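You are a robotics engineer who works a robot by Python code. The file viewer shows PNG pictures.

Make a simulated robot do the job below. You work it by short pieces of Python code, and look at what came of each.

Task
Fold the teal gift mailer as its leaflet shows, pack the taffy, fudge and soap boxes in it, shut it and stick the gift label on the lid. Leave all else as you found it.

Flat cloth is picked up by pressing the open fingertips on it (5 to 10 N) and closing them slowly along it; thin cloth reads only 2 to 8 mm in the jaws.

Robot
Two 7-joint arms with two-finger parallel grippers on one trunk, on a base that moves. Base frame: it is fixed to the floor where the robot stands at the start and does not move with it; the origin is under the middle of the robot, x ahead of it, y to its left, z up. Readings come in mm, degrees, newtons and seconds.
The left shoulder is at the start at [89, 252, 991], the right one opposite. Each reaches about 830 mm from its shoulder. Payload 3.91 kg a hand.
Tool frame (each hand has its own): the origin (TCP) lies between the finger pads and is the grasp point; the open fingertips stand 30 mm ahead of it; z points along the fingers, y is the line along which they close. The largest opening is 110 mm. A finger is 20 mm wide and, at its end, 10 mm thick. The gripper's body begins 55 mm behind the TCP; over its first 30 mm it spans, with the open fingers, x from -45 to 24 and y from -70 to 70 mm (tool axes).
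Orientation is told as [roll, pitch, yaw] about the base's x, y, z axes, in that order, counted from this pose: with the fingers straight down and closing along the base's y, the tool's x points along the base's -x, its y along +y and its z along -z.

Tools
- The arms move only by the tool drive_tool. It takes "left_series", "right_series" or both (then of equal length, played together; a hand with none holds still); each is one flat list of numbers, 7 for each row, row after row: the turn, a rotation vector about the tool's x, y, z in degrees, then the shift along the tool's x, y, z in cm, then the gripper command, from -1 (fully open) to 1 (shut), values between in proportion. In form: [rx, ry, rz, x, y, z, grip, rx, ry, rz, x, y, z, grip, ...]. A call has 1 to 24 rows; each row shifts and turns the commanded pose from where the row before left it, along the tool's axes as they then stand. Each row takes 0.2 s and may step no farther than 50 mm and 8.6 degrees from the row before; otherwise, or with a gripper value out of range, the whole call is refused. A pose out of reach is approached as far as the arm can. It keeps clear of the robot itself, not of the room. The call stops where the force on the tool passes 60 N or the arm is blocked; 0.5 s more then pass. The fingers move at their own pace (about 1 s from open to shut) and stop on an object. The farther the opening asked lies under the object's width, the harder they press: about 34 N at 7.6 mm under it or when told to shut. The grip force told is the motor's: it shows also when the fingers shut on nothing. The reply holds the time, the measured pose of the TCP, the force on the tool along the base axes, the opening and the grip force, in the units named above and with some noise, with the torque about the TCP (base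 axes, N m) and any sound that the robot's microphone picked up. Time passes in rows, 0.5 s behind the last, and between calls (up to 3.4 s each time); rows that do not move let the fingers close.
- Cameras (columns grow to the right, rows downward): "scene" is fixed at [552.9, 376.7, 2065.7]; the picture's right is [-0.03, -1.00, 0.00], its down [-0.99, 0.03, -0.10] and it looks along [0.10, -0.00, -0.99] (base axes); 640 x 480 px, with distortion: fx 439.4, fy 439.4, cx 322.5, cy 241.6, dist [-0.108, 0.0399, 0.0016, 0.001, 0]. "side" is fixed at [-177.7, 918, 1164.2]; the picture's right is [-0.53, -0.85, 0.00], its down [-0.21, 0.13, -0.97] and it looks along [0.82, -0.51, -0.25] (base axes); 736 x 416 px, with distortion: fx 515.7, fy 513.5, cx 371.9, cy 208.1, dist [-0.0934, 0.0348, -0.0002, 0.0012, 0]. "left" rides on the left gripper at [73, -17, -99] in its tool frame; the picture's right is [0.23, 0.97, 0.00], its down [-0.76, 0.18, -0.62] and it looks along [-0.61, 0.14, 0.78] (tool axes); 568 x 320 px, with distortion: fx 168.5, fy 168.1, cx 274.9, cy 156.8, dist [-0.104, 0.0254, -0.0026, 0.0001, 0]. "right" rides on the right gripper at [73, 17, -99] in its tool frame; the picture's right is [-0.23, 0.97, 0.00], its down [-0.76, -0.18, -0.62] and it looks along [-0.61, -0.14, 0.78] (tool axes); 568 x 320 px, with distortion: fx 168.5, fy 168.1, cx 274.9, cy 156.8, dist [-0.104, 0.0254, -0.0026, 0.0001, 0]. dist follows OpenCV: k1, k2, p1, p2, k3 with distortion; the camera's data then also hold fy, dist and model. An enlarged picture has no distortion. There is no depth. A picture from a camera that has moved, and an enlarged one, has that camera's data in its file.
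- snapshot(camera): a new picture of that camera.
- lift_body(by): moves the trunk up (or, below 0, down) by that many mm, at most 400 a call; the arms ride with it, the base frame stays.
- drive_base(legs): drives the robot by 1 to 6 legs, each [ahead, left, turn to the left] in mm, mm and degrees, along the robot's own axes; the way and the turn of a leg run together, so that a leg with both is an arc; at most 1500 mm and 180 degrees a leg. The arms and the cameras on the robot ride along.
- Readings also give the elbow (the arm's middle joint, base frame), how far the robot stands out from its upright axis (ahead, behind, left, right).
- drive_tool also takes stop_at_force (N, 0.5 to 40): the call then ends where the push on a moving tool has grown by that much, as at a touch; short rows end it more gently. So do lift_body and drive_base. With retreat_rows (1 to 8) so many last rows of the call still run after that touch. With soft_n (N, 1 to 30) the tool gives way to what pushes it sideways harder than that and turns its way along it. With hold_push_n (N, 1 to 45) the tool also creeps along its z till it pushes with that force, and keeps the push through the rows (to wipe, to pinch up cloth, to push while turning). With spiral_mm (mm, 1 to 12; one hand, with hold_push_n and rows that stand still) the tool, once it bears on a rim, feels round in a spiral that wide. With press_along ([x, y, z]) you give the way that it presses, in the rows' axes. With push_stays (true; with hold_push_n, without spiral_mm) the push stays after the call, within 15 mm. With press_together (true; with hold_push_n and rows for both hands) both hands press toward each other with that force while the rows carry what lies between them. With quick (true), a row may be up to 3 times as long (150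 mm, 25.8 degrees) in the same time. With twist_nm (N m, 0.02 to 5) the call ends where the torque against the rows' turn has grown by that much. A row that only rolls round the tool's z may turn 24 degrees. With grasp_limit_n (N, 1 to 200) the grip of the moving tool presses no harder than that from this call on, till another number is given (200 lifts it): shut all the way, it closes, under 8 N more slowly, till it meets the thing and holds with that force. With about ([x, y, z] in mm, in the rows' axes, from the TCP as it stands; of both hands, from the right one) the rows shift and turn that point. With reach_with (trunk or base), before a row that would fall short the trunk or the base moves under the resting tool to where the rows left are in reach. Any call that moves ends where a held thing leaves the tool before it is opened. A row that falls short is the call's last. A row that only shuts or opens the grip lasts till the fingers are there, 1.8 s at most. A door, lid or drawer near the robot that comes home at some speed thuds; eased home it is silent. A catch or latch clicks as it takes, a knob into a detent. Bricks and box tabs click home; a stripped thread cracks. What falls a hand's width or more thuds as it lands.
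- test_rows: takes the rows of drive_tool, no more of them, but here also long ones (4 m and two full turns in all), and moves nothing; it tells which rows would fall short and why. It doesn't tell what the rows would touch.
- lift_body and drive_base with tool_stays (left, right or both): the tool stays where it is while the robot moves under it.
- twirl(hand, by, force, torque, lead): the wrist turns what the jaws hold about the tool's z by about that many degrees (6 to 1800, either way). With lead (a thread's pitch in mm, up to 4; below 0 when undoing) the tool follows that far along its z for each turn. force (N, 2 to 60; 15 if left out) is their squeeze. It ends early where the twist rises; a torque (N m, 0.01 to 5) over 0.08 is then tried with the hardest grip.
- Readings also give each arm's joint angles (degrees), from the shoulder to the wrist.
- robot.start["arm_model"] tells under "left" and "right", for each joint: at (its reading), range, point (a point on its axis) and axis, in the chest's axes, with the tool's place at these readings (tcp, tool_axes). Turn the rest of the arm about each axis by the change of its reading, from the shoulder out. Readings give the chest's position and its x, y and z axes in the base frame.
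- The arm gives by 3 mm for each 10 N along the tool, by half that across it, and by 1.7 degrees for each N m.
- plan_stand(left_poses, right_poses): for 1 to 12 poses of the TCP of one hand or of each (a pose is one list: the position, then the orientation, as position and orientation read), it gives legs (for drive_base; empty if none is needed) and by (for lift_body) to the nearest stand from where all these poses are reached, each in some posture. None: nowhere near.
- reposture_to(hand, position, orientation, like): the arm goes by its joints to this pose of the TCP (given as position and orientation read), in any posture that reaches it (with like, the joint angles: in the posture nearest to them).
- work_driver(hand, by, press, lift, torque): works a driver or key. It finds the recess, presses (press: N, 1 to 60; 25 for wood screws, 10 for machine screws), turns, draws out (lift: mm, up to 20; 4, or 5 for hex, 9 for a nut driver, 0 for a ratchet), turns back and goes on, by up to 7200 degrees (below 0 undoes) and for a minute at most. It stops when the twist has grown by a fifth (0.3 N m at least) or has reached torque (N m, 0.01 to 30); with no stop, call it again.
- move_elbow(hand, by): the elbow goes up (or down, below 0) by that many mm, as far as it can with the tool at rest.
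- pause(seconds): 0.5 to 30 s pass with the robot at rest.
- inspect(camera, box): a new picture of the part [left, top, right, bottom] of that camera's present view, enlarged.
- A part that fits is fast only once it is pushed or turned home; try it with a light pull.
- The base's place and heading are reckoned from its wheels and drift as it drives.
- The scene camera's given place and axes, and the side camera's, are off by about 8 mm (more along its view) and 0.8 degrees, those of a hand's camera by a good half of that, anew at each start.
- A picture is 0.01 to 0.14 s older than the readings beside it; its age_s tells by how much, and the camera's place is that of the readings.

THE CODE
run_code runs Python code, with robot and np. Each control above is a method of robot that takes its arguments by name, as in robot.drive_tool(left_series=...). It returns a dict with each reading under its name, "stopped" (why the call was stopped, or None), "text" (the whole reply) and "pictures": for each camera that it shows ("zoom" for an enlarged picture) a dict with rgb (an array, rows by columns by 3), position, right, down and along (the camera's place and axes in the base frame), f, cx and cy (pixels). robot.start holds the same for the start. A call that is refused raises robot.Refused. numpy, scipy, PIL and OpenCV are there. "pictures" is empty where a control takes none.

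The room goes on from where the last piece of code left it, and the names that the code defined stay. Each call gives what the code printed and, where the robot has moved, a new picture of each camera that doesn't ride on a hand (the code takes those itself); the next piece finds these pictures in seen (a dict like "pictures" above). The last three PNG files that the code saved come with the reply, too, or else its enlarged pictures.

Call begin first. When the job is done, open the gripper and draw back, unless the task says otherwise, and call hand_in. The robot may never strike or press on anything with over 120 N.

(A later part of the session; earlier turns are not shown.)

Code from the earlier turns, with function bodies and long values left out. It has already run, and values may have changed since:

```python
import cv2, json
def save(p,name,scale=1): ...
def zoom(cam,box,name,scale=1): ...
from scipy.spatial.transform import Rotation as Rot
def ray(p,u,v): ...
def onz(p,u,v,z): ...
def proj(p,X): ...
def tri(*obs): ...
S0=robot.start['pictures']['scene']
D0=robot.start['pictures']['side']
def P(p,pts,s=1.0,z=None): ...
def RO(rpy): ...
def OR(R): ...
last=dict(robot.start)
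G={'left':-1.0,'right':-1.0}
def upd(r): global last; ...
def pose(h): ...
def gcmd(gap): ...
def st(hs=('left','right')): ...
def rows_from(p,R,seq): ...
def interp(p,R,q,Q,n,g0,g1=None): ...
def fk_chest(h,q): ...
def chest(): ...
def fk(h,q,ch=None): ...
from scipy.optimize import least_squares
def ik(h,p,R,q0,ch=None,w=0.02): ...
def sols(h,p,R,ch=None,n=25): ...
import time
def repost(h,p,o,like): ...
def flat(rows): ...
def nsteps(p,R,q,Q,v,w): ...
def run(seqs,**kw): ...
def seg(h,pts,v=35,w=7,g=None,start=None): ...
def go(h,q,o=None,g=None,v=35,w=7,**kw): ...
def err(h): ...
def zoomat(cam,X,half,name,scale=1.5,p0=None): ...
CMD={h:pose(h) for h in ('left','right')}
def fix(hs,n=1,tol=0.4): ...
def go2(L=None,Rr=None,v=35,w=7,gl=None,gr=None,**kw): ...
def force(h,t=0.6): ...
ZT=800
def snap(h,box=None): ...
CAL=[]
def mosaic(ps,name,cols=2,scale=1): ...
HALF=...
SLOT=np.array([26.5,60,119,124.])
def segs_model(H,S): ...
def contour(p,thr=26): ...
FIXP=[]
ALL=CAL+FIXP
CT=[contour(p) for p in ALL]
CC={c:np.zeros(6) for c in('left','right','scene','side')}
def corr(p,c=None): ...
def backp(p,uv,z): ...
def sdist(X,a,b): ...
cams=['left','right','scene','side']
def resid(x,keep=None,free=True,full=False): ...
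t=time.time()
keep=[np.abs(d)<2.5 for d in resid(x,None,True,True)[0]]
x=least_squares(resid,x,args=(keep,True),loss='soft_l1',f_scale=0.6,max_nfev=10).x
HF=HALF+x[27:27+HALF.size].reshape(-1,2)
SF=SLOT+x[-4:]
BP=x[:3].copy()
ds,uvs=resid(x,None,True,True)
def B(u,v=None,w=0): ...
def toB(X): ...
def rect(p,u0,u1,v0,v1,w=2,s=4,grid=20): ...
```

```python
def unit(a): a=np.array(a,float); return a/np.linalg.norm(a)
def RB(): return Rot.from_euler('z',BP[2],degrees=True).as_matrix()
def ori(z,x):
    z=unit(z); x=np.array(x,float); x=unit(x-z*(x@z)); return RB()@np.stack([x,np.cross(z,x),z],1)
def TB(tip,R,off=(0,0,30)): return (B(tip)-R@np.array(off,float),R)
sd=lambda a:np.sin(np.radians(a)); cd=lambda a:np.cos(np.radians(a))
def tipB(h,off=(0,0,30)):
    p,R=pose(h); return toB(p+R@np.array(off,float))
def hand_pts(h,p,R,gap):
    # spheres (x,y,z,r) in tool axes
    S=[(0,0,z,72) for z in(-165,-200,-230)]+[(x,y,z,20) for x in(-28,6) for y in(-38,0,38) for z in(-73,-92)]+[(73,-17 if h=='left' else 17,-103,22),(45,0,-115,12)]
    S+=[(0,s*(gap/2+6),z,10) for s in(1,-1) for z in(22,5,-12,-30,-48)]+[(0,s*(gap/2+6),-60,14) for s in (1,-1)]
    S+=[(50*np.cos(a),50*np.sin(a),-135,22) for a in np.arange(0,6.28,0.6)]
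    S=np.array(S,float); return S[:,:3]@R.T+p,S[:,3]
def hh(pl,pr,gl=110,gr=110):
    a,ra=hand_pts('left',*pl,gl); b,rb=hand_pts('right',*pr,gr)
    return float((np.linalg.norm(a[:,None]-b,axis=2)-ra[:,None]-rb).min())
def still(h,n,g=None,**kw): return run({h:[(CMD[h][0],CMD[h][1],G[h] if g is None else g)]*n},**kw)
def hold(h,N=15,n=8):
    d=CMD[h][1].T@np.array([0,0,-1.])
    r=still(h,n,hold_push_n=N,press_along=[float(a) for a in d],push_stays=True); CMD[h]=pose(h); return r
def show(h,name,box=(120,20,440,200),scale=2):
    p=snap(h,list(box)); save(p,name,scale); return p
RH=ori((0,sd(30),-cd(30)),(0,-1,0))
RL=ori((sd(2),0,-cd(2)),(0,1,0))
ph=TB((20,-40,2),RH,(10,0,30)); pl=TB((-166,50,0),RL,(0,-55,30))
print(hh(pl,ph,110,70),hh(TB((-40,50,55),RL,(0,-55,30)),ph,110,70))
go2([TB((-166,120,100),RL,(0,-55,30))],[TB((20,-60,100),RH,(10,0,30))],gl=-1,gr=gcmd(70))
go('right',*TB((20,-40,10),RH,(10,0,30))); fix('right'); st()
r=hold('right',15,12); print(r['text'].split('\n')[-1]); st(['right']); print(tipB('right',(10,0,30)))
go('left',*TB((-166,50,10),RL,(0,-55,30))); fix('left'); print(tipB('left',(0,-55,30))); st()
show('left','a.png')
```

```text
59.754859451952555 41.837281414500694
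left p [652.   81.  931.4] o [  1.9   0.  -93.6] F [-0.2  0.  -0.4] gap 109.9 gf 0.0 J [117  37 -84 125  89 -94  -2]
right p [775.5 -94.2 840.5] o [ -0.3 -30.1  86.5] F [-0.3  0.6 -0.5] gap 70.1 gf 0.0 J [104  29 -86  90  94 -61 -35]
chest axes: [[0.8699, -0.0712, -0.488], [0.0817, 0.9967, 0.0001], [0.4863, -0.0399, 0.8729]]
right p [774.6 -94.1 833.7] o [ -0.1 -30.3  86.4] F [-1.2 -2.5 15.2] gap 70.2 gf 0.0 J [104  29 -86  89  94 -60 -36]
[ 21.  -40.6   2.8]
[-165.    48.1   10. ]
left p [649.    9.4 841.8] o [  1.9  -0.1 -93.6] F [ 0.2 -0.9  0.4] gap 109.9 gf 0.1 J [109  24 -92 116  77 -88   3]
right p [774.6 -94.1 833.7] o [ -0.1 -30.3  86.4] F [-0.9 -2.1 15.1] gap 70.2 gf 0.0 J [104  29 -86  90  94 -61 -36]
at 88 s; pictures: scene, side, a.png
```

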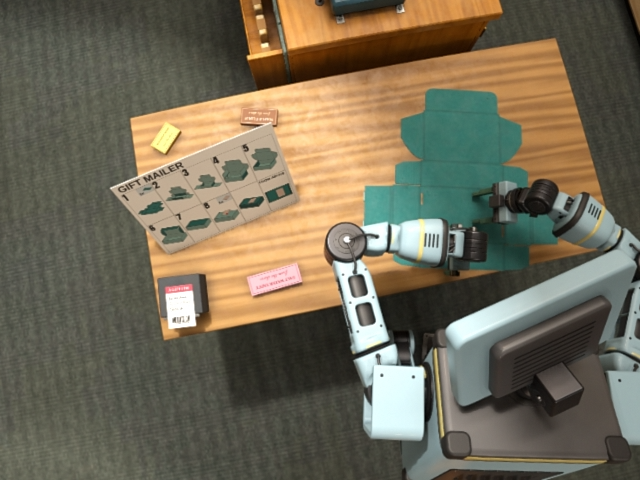

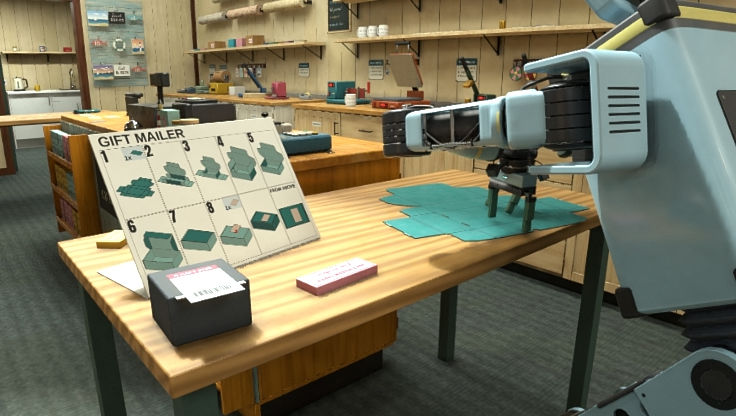

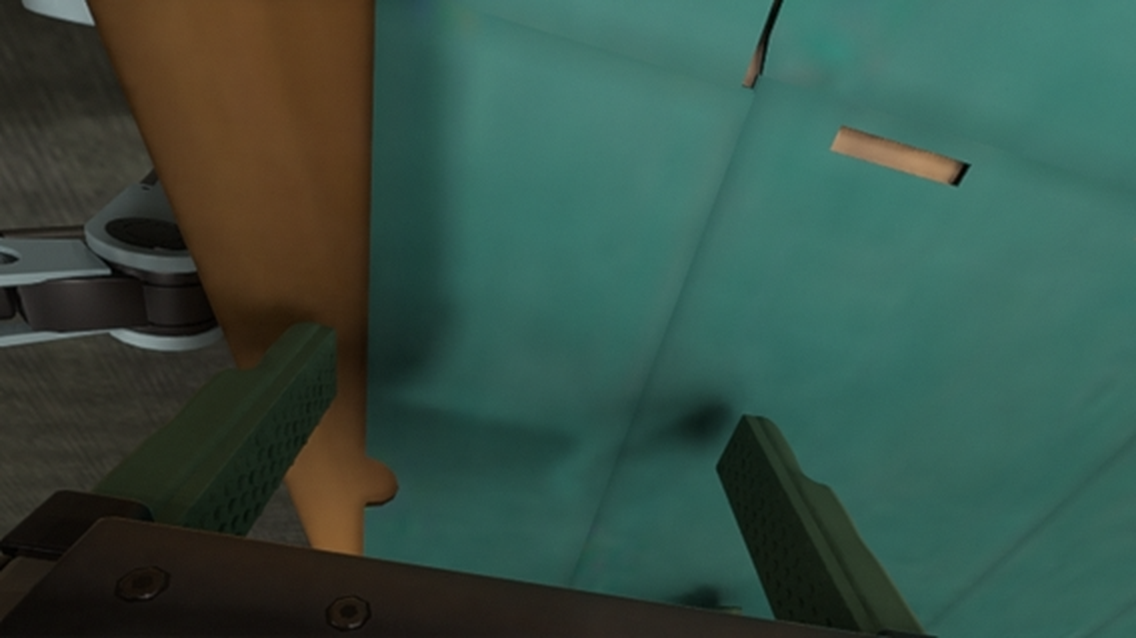

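```python
def rel(h,d,v=2,**kw):
    return go(h,CMD[h][0]+RB()@np.array(d,float),v=v,**kw)
def FB(h): return RB().T@np.array(last[h+'_contact_force'])
def along(h,d): return [float(a) for a in CMD[h][1].T@RB()@unit(d)]
OL=(0,-55,30)
rel('left',(0,0,-14),v=1.5,stop_at_force=2.5); print(tipB('left',OL),FB('left'))
r=still('left',12,hold_push_n=4,press_along=along('left',(1,0,0))); CMD['left']=pose('left'); print(r['stopped'],tipB('left',OL),FB('left'),FB('right'))
r=rel('left',(0,0,18),v=1.5,hold_push_n=4,press_along=along('left',(1,0,0))); CMD['left']=pose('left'); print(r['stopped'],tipB('left',OL),FB('left'),FB('right'))
show('left','a.png'); zoomat('side',B(-80,0,30),110,'b.png')
```

```text
STOPPED: stopped in row 9 (left hand): the force on the tool changed by as much as was asked; the commanded pose now lies on the row's line, as far along as the tool got
[-165.7   47.2    0.9] [ 0.5 -0.9 -0.5]
None [-159.8   48.4    0.8] [-3.8  0.2 -0.6] [-1.3 -1.8 14.3]
None [-151.8   48.4   18. ] [-0.1  0.6 -0.7] [-1.8 -2.2 15.3]
at 96 s; pictures: scene, side, a.png, b.png
```

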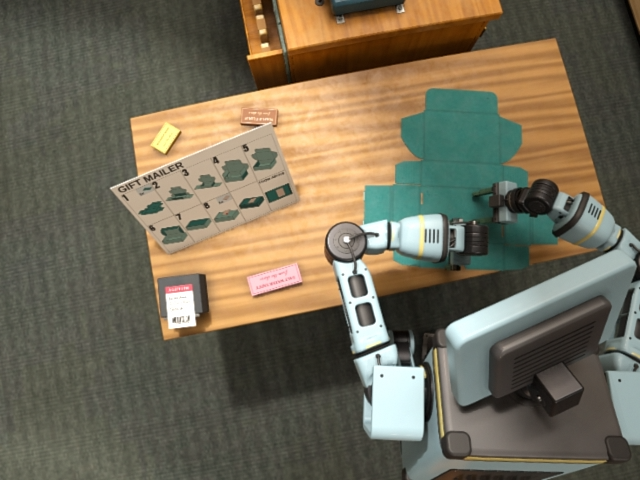

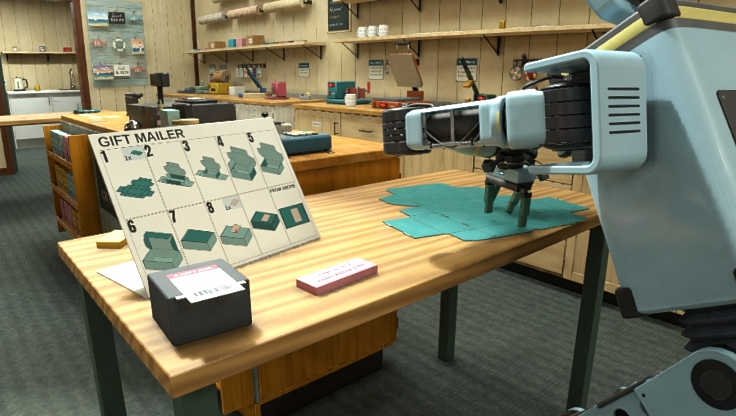

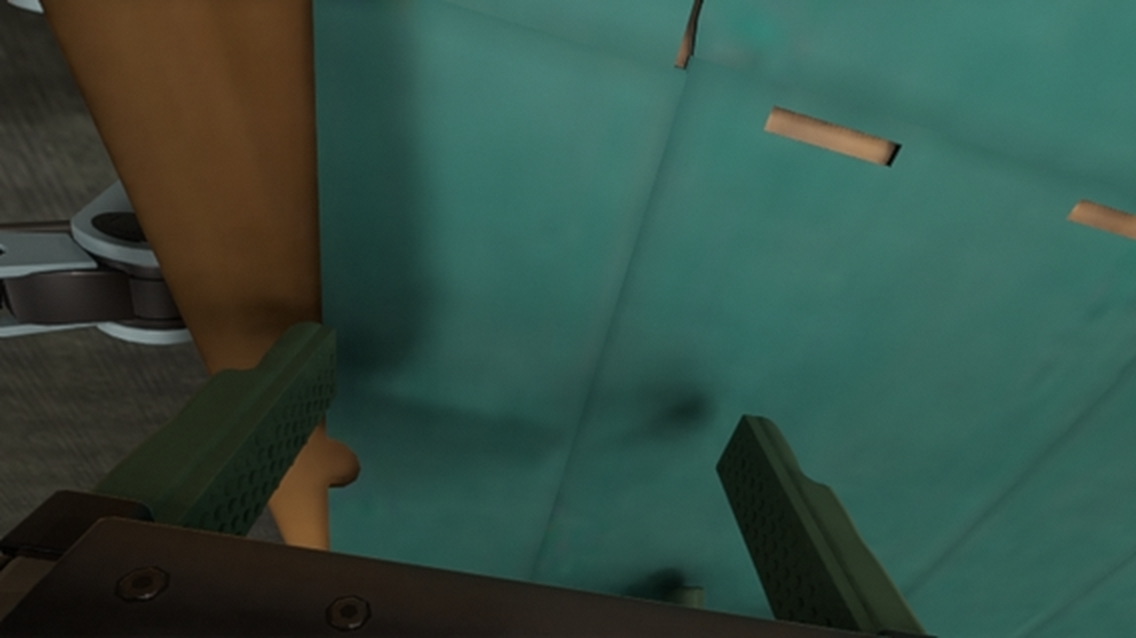

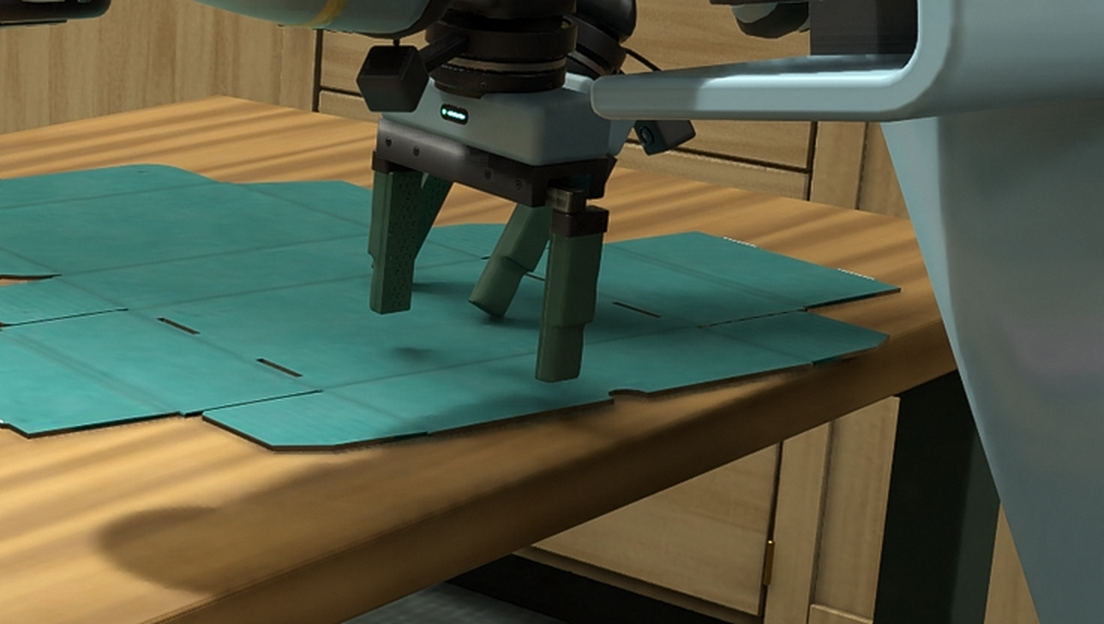

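```python
def fold_pts(uv,chain):
    pass
def draw(p,lines,name,scale=1.5,col=(255,60,60)):
    q=corr(p); im=cv2.resize(np.asarray(p['rgb']),None,fx=scale,fy=scale,interpolation=cv2.INTER_CUBIC)
    for L in lines:
        X=np.array([B(a) for a in L])
        if ((X-q['position'])@q['along']).min()<15: continue
        uv=(proj(q,X)+.5)*scale-.5
        cv2.polylines(im,[np.round(uv*16).astype(np.int32)],False,col,1,cv2.LINE_AA,4)
    if name: save({'rgb':im},name)
    return im
def fz(cam,X,half):
    p0={'scene':S0,'side':D0}[cam]; u,v=proj(p0,X)[0]; H,W=p0['rgb'].shape[:2]; hw=half; hh_=half*H/W
    u=np.clip(u,hw,W-hw); v=np.clip(v,hh_,H-hh_)
    return snap(cam,[int(u-hw),int(v-hh_),int(u+hw),int(v+hh_)])
p=fz('side',B(-130,100,0),60)
draw(p,[[(u,v,2.7) for u,v in HF[:14]]],'a.png',2)
```

```text
at 96 s; pictures: a.png
```

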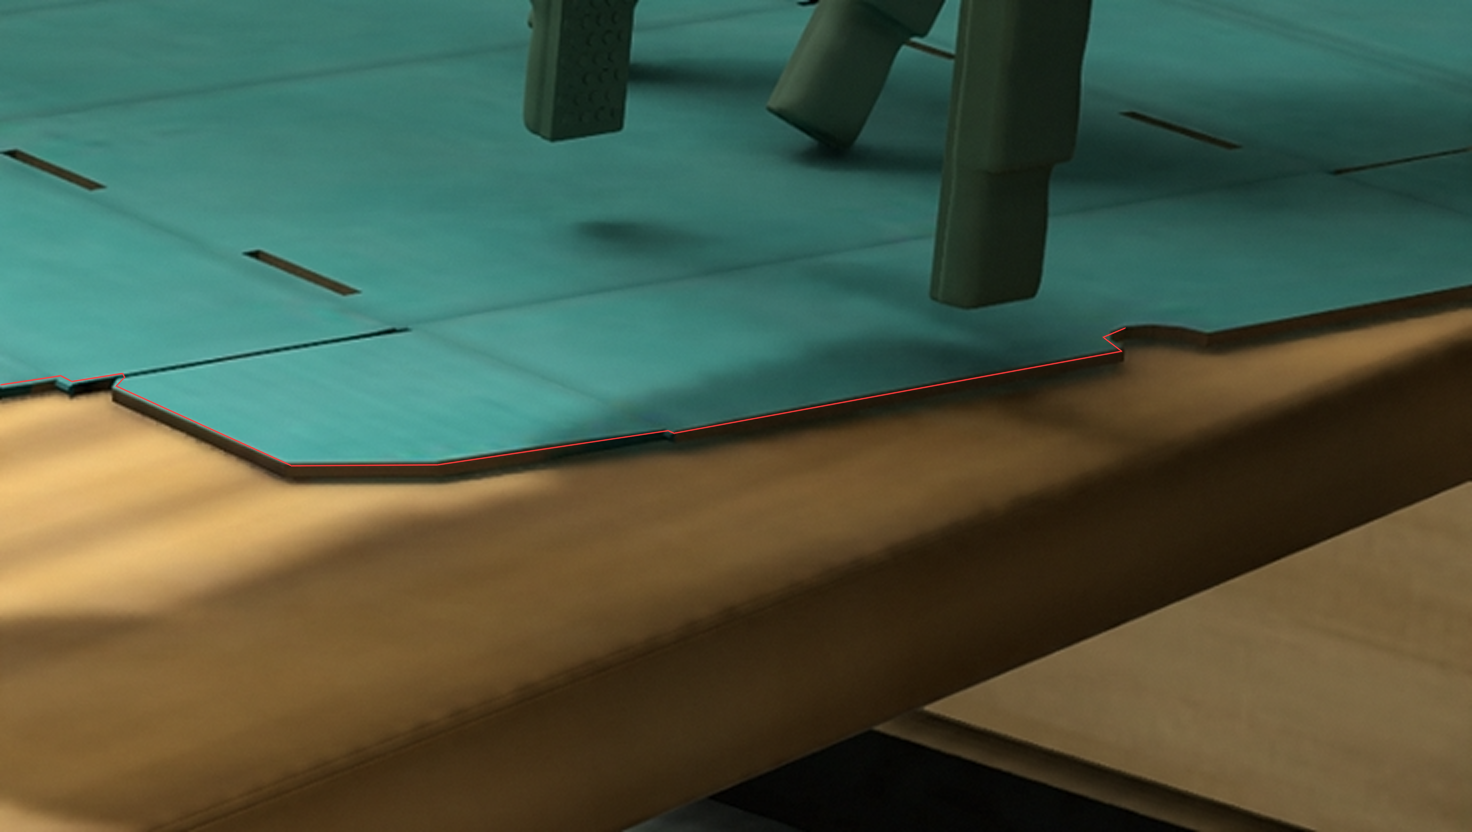

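```python
r=hold('right',25,6); print(FB('right'))
go('left',*TB((-165,50,8),RL,OL)); fix('left')
rel('left',(0,0,-12),v=1.5,stop_at_force=4); print(tipB('left',OL),FB('left'))
rel('left',(0,0,-0.7)); print(tipB('left',OL),FB('left'))
r=still('left',14,hold_push_n=8,press_along=along('left',(1,0,0))); CMD['left']=pose('left'); print(r['stopped'],tipB('left',OL),FB('left'),FB('right'))
ps=[]
for k in range(4):
    r=rel('left',(0,0,5),v=2.5,hold_push_n=8,press_along=along('left',(1,0,0))); CMD['left']=pose('left'); print(r['stopped'],last['time_s'],tipB('left',OL),FB('left'),FB('right'))
    ps.append(fz('side',B(-130,60,0),60))
    if FB('left')[0]>-1.5: break
mosaic(ps,'a.png',2)
```

```text
[-3.8 -2.7 24. ]
STOPPED: stopped in row 6 (left hand): the force on the tool changed by as much as was asked; the commanded pose now lies on the row's line, as far along as the tool got
[-164.9   50.9   -0. ] [ 0.  -0.1  0.6]
[-164.8   50.8   -0. ] [-1.1  0.2  2.5]
None [-158.6   51.5    0.3] [-7.5  1.3  0.3] [-1.9 -3.6 25.4]
None 105.7 [-157.9   51.5    4.3] [-6.3  3.8 -0.8] [-2.5 -3.2 25.6]
None 106.4 [-157.5   51.     9. ] [-9.5  2.5 -1.5] [ 0.9 -2.6 24.5]
None 107.1 [-156.2   52.1   14.2] [-8.5  4.  -1.3] [ 1.2 -2.3 24.3]
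None 108.0 [-156.1   51.1   19.5] [-7.4  2.8 -2.1] [ 0.3 -2.8 24.1]
at 108 s; pictures: scene, side, a.png
```

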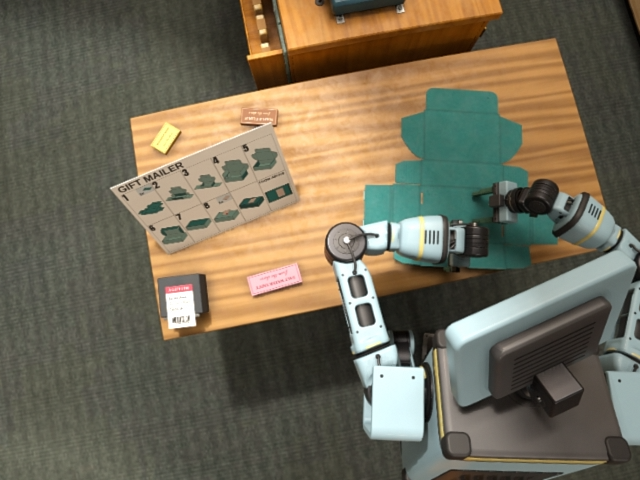

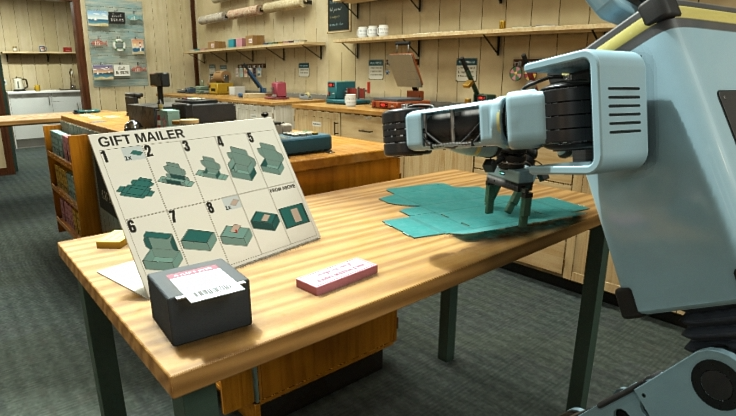

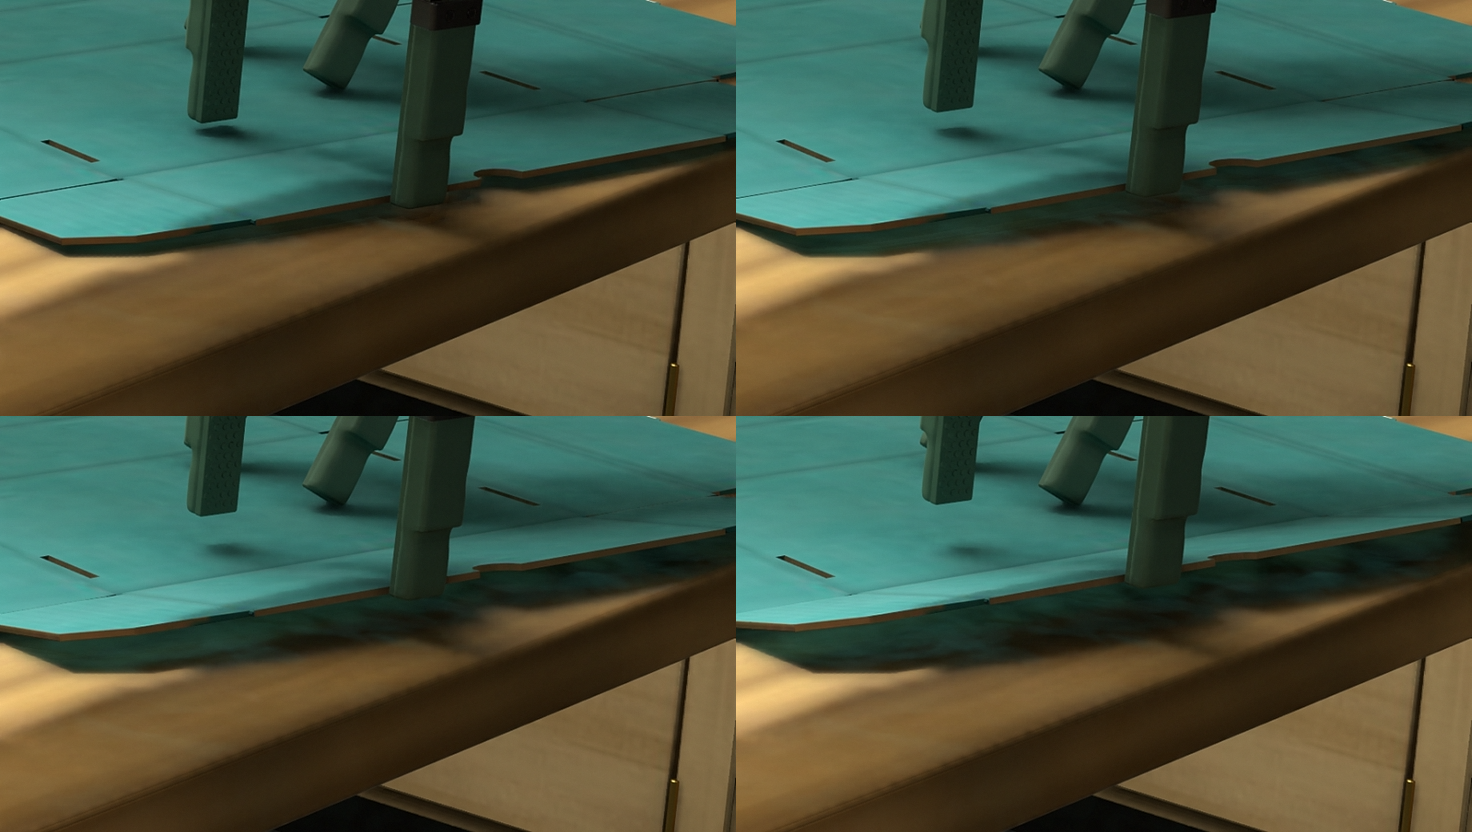

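```python
def ang_front():
    t=tipB('left',OL); return np.degrees(np.arctan2(t[2],-81.5-t[0])),np.hypot(t[2],-81.5-t[0])
for k in range(6):
    th,rad=ang_front(); t1=th+7; tm=th+3.5
    d=np.array([-rad*(cd(t1)-cd(th)),0,rad*(sd(t1)-sd(th))])
    r=rel('left',d,v=3.3,hold_push_n=8,press_along=along('left',(cd(tm),0,-sd(tm)))); CMD['left']=pose('left')
    th,rad=ang_front(); F=-FB('left'); print(r['stopped'],round(th,1),round(rad,1),'Ft',round(F[0]*sd(th)+F[2]*cd(th),1),'Fn',round(F[0]*cd(th)-F[2]*sd(th),1),FB('right'))
    if np.linalg.norm(F)<2: break
show('left','a.png'); save(fz('side',B(-100,30,30),100),'b.png',1.5)
```

```text
None 21.9 76.5 Ft 4.5 Fn 6.7 [ 0.3 -3.  24.2]
None 28.3 77.4 Ft 5.2 Fn 7.4 [-0.3 -3.1 24.2]
None 36.0 76.2 Ft 3.7 Fn 7.1 [ 0.8 -3.2 24.8]
None 43.5 78.3 Ft 4.5 Fn 7.9 [ 2.  -3.2 24.8]
None 50.7 77.8 Ft 3.9 Fn 7.6 [ 0.7 -3.4 24.6]
None 57.9 77.3 Ft 4.1 Fn 6.4 [ 0.5 -2.3 24.8]
at 114 s; pictures: scene, side, a.png, b.png
```

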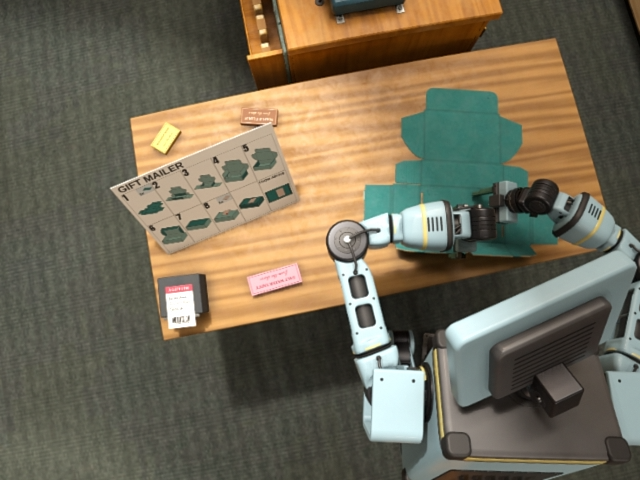

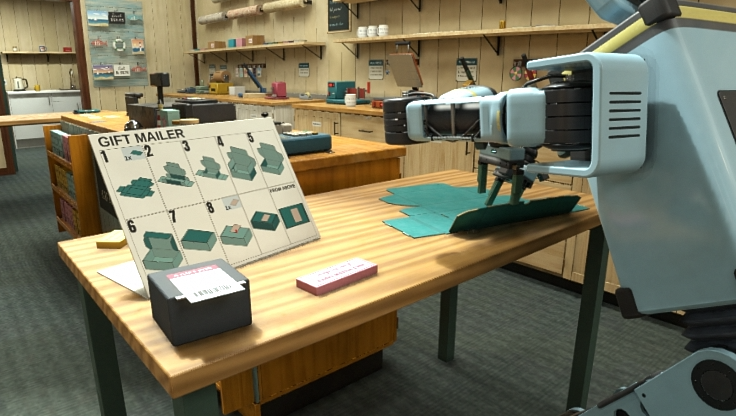

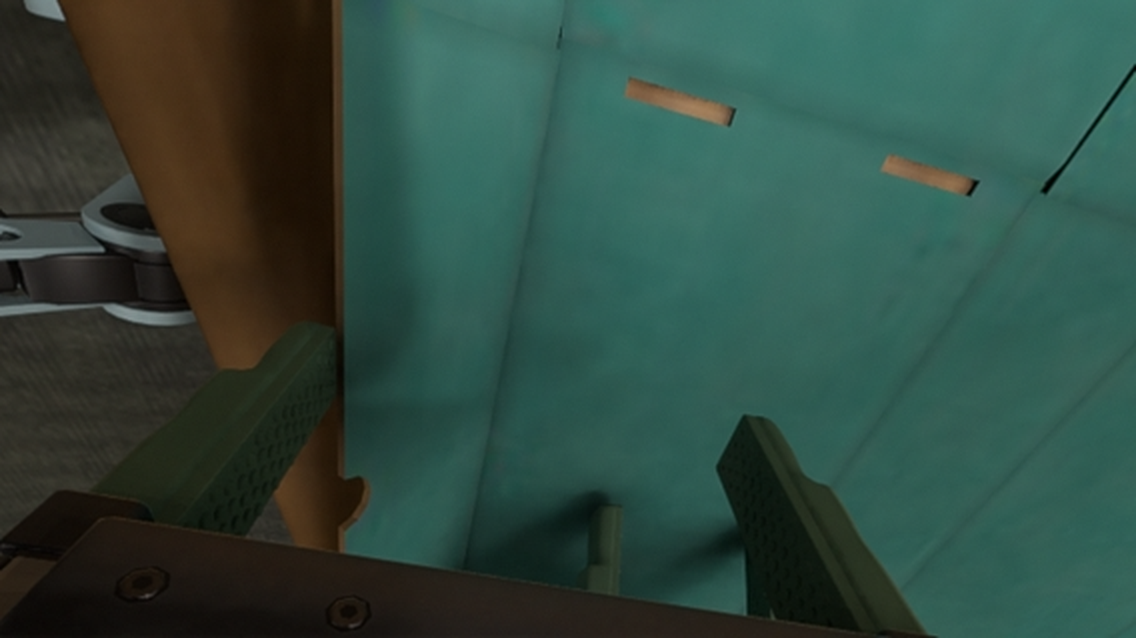

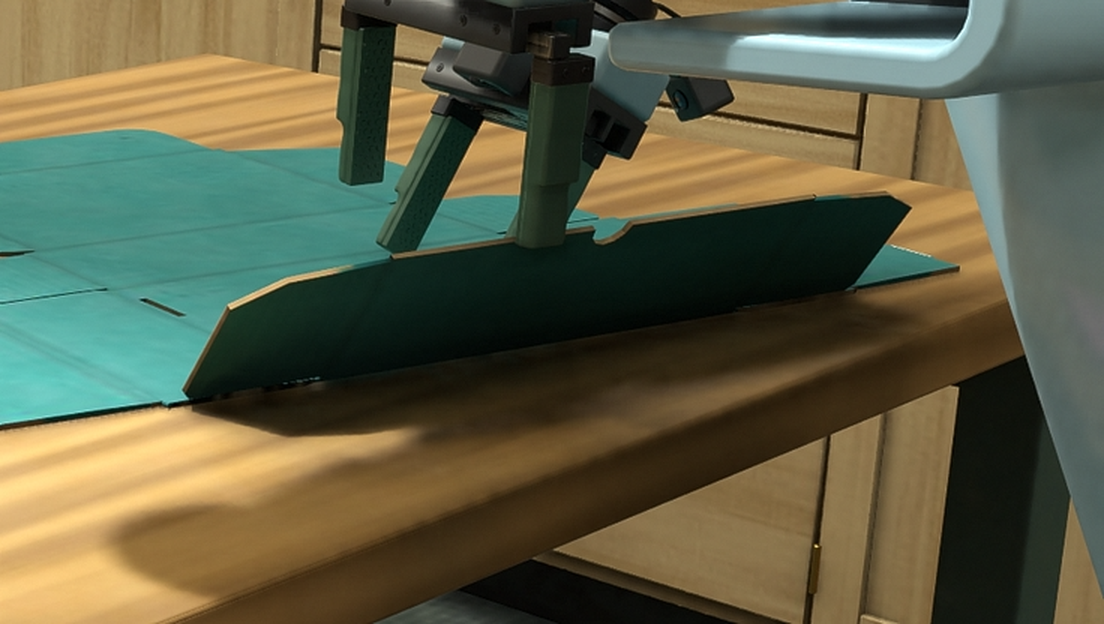

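```python
TH=2.7; HW=TH/2
HINGE={'F':(None,(-81.5,0),(0,1)),'K':(None,(81.5,0),(0,-1)),'lid':('K',(160.5,0),(0,-1)),'tuck':('lid',(319,0),(0,-1))}
POLY={'base':[(-81.5,-128.5),(-81.5,128.5),(81.5,128.5),(81.5,-128.5)],
 'F':[(-81.5,-125.6),(-160,-125.6),(-160,-12),(-151.5,-8.5),(-148.8,0),(-151.5,8.5),(-160,12),(-160,125.6),(-81.5,125.6)],
 'K':[(81.5,-125.6),(160.5,-125.6),(160.5,125.6),(81.5,125.6)],'lid':[(160.5,-117),(319,-117),(319,117),(160.5,117)],
 'tuck':[(319,-111.6),(370,-111.6),(380,-109),(387.7,-101.4),(391,-91),(391,91),(387.7,101.4),(380,109),(370,111.6),(319,111.6)]}
for n,s in(('L',1),('R',-1)):
    HINGE['eF'+n]=('F',(0,s*125.6),(s,0)); HINGE['eK'+n]=('K',(0,s*125.6),(s,0)); HINGE['s'+n]=(None,(0,s*128.5),(s,0))
    HINGE['p'+n]=('s'+n,(0,s*208),(s,0)); HINGE['i'+n]=('p'+n,(0,s*215),(s,0)); HINGE['f'+n]=('lid',(0,s*117),(s,0))
    ear=[(84.5,125.6),(84.5,197.5),(89,202),(142,202),(154,177.3),(158,125.6)]
    POLY['eF'+n]=[(-u,s*v) for u,v in ear]; POLY['eK'+n]=[(u,s*v) for u,v in ear]
    POLY['s'+n]=[(u,s*v) for u,v in[(-82.3,128.5),(-82.3,208),(82.3,208),(82.3,128.5)]]
    POLY['p'+n]=[(u,s*v) for u,v in[(-78.2,208),(-78,215),(78,215),(78.2,208)]]
    POLY['i'+n]=[(u,s*v) for u,v in[(-78,215),(-75,291),(-58,291),(-56,294),(-31,294),(-29,291),(29,291),(31,294),(56,294),(58,291),(75,291),(78,215)]]
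    POLY['f'+n]=[(u,s*v) for u,v in[(163,117),(164.4,121.8),(170.5,139),(181.4,152.2),(195.5,164.6),(210.4,175),(230.2,186.1),(287.4,186.1),(312,117)]]
ANG={k:0.0 for k in HINGE}
def PT(name,pts,A=None,w=HW):
    A=dict(ANG,**(A or {})); X=np.array([(p[0],p[1],p[2] if len(p)>2 else w) for p in pts],float)
    while name in HINGE:
        par,o,ax=HINGE[name]; o=np.array([o[0],o[1],HW]); X=Rot.from_rotvec(np.array([ax[0],ax[1],0.])*A[name],degrees=True).apply(X-o)+o; name=par
    return X
def model_lines(A=None,names=None):
    out=[]
    for n in names or POLY:
        X=PT(n,POLY[n]+POLY[n][:1],A); out+=[X[i:i+2] for i in range(len(X)-1)]
    for su in(1,-1):
        for sv in(1,-1): out.append([(su*a,sv*b,TH) for a,b in[(26,119),(60.5,119),(60.5,124.7),(26,124.7),(26,119)]])
    return out
def fit_ang(names,obs,scale=1.5,A=None):
    """obs: (picture, panel, flat point, pixel)"""
    def f(a):
        AA=dict(A or {},**dict(zip(names,a)))
        return np.concatenate([proj(corr(p),B(PT(pn,[fp],AA)[0]))[0]-((np.array(px)+.5)/scale-.5) for p,pn,fp,px in obs])
    s=least_squares(f,[dict(ANG,**(A or {}))[n] for n in names]); return dict(zip(names,np.round(s.x,1))),np.round(s.fun,1)
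rel('left',(-30,0,3),v=4); print(FB('left'),tipB('left',OL))
ANG['F']=40
p1=fz('side',B(-100,30,30),100); draw(p1,model_lines(),'a.png')
p2=snap('left',[120,20,440,200]); draw(p2,model_lines(),'b.png',2)
```

```text
[-0.2 -0.2 -0.5] [-148.6   50.8   67.8]
at 116 s; pictures: scene, side, a.png, b.png
```

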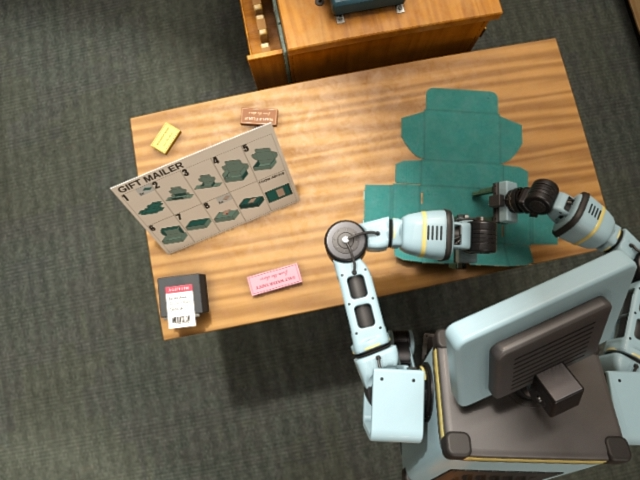

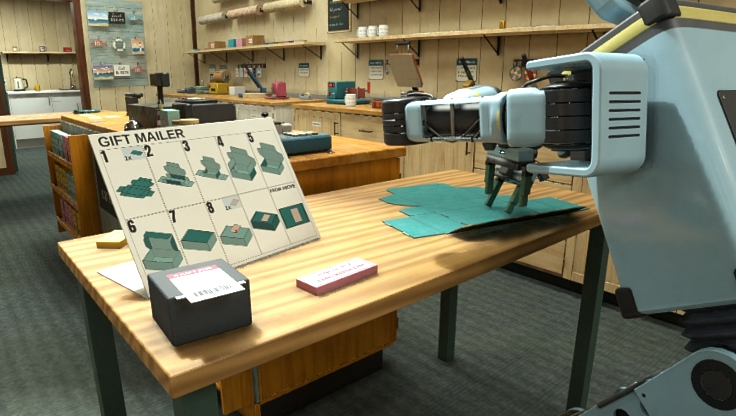

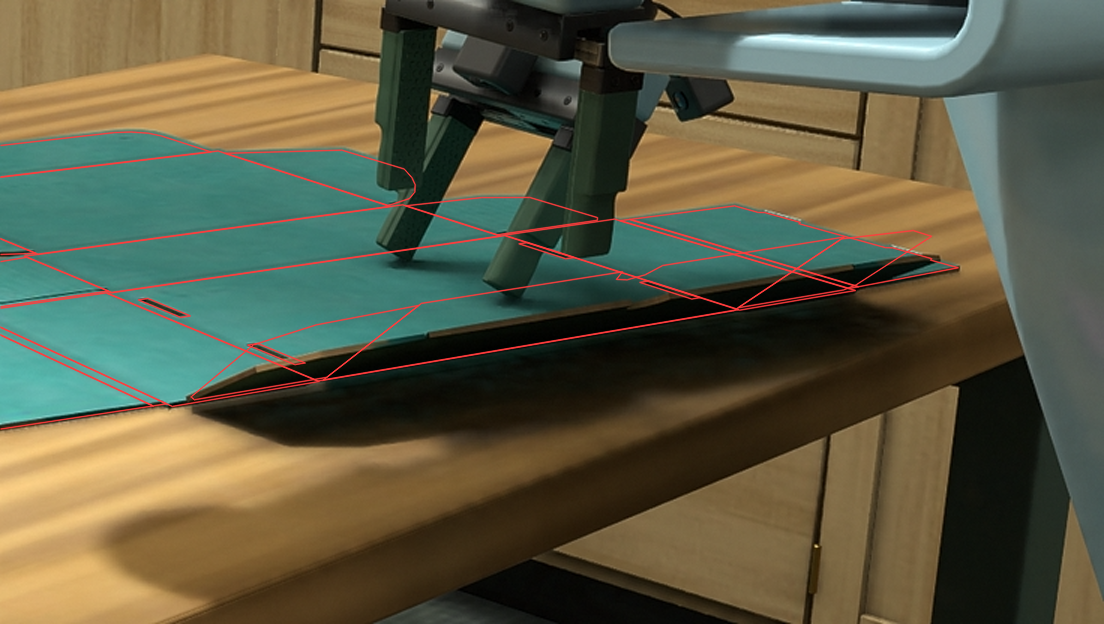

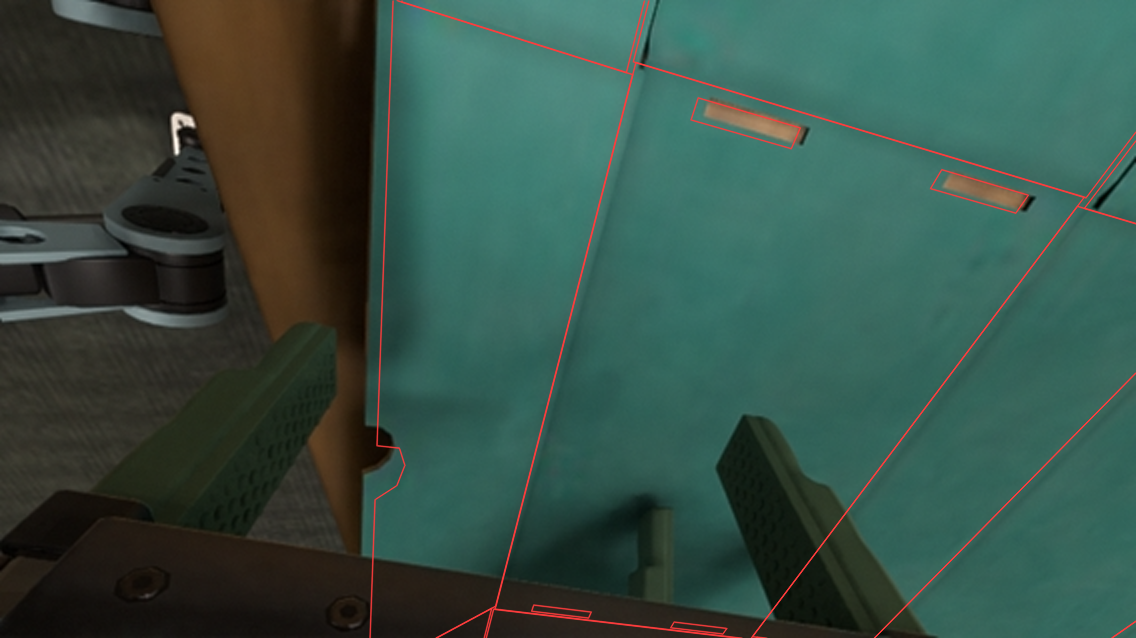

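```python
BP[:2]+=RB()[:2,0]*1.5
print(fit_ang(['F'],[(p1,'F',(-160,125.6),(427,334))]))
def edgeF(t): return np.array([-81.5-78.5*cd(t)-1.3*sd(t),50,HW+78.5*sd(t)-1.3*cd(t)])
go('left',*TB((-158,50,60),RL,OL),v=10); go('left',*TB((-158,50,24),RL,OL),v=10); fix('left')
rel('left',(10,0,0),v=1.5,stop_at_force=2); print(tipB('left',OL),FB('left'))
t0=27; off=tipB('left',OL)-edgeF(t0); print(off)
for t1 in (40,55):
    seq=[TB(edgeF(t)+off+(0.7,0,0),RL,OL) for t in np.linspace(t0,t1,6)[1:]]
    run({'left':seg('left',seq,v=6)}); t0=t1; print(t1,tipB('left',OL),FB('left'))
for t1 in (75,92):
    seq=[TB(edgeF(t)+(0,0,off[2]),RL,OL) for t in np.linspace(t0,t1,7)[1:]]
    run({'left':seg('left',seq,v=6)}); t0=t1; print(t1,tipB('left',OL),FB('left'))
ANG['F']=92; draw(fz('side',B(-100,30,30),100),model_lines(),'a.png')
run({'left':seg('left',[TB((-135,50,66),RL,OL)],v=5)})
ANG['F']=60; p1=fz('side',B(-100,30,30),100); draw(p1,model_lines(),'b.png')
```

```text
({'F': np.float64(29.7)}, array([ 1.7, -0.5]))
[-149.9   49.8   22.7] [-0.1 -0.1 -0.2]
[  2.2  -0.2 -13.1]
40 [-140.8   49.2   36.5] [-3.3 -0.   0.5]
55 [-126.7   49.2   50.8] [-4.3 -0.3  0.3]
75 [-105.5   49.4   62.2] [-3.6 -0.  -0.8]
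92 [-82.8  49.7  66.9] [-4.2  0.5  1.3]
at 128 s; pictures: scene, side, a.png, b.png
```

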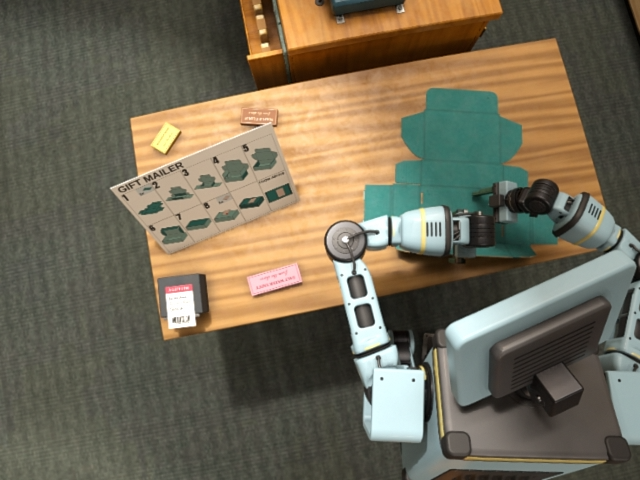

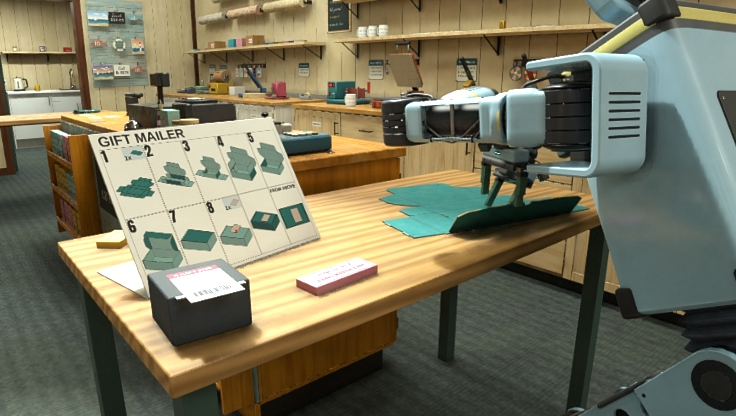

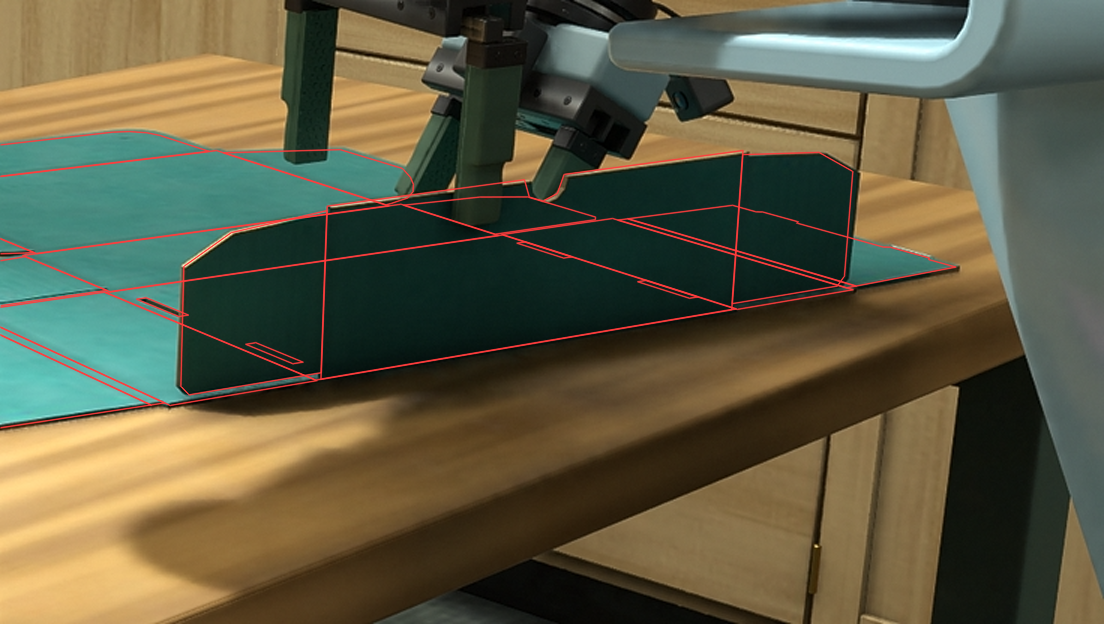

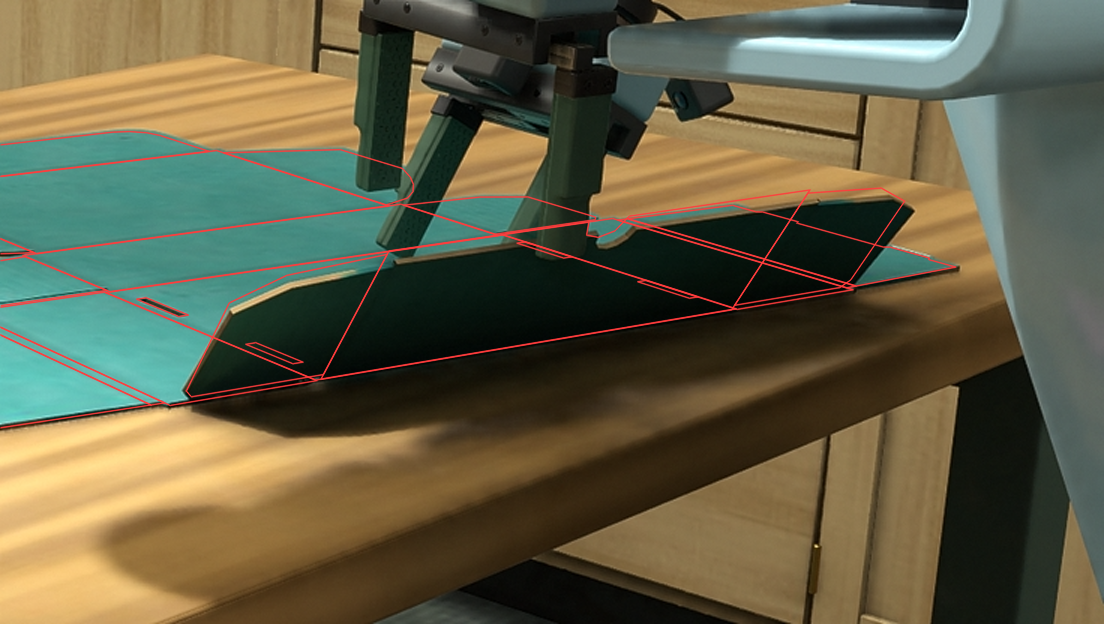

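```python
print(fit_ang(['F'],[(p1,'F',(-160,125.6),(394,260))]))
def arcF(t0,t1,dw=-13,v=6):
    seq=[TB(edgeF(t)+(0,0,dw),RL,OL) for t in np.linspace(t0,t1,max(2,int(abs(t1-t0)/4)))]
    return run({'left':seg('left',seq,v=v)})
arcF(55,92)
for t in (2,4,8,16): force('left',t); print(t,FB('left'),tipB('left',OL))
arcF(92,45,dw=-8)
ANG['F']=55; p1=fz('side',B(-100,80,40),60); draw(p1,model_lines(),'a.png')
upd(robot.pause(seconds=20))
p2=fz('side',B(-100,80,40),60); draw(p2,model_lines(),'b.png')
```

```text
({'F': np.float64(56.1)}, array([ 0.7, -0.5]))
2 [-2.4 -0.6  0. ] [-81.1  49.9  66.6]
4 [-3.  -1.1 -0.2] [-80.6  50.3  67.4]
8 [-1.8  0.1 -0.2] [-80.7  50.3  67.3]
16 [-0.9 -0.1  0.7] [-80.7  50.4  67.3]
at 187 s; pictures: scene, side, a.png, b.png
```

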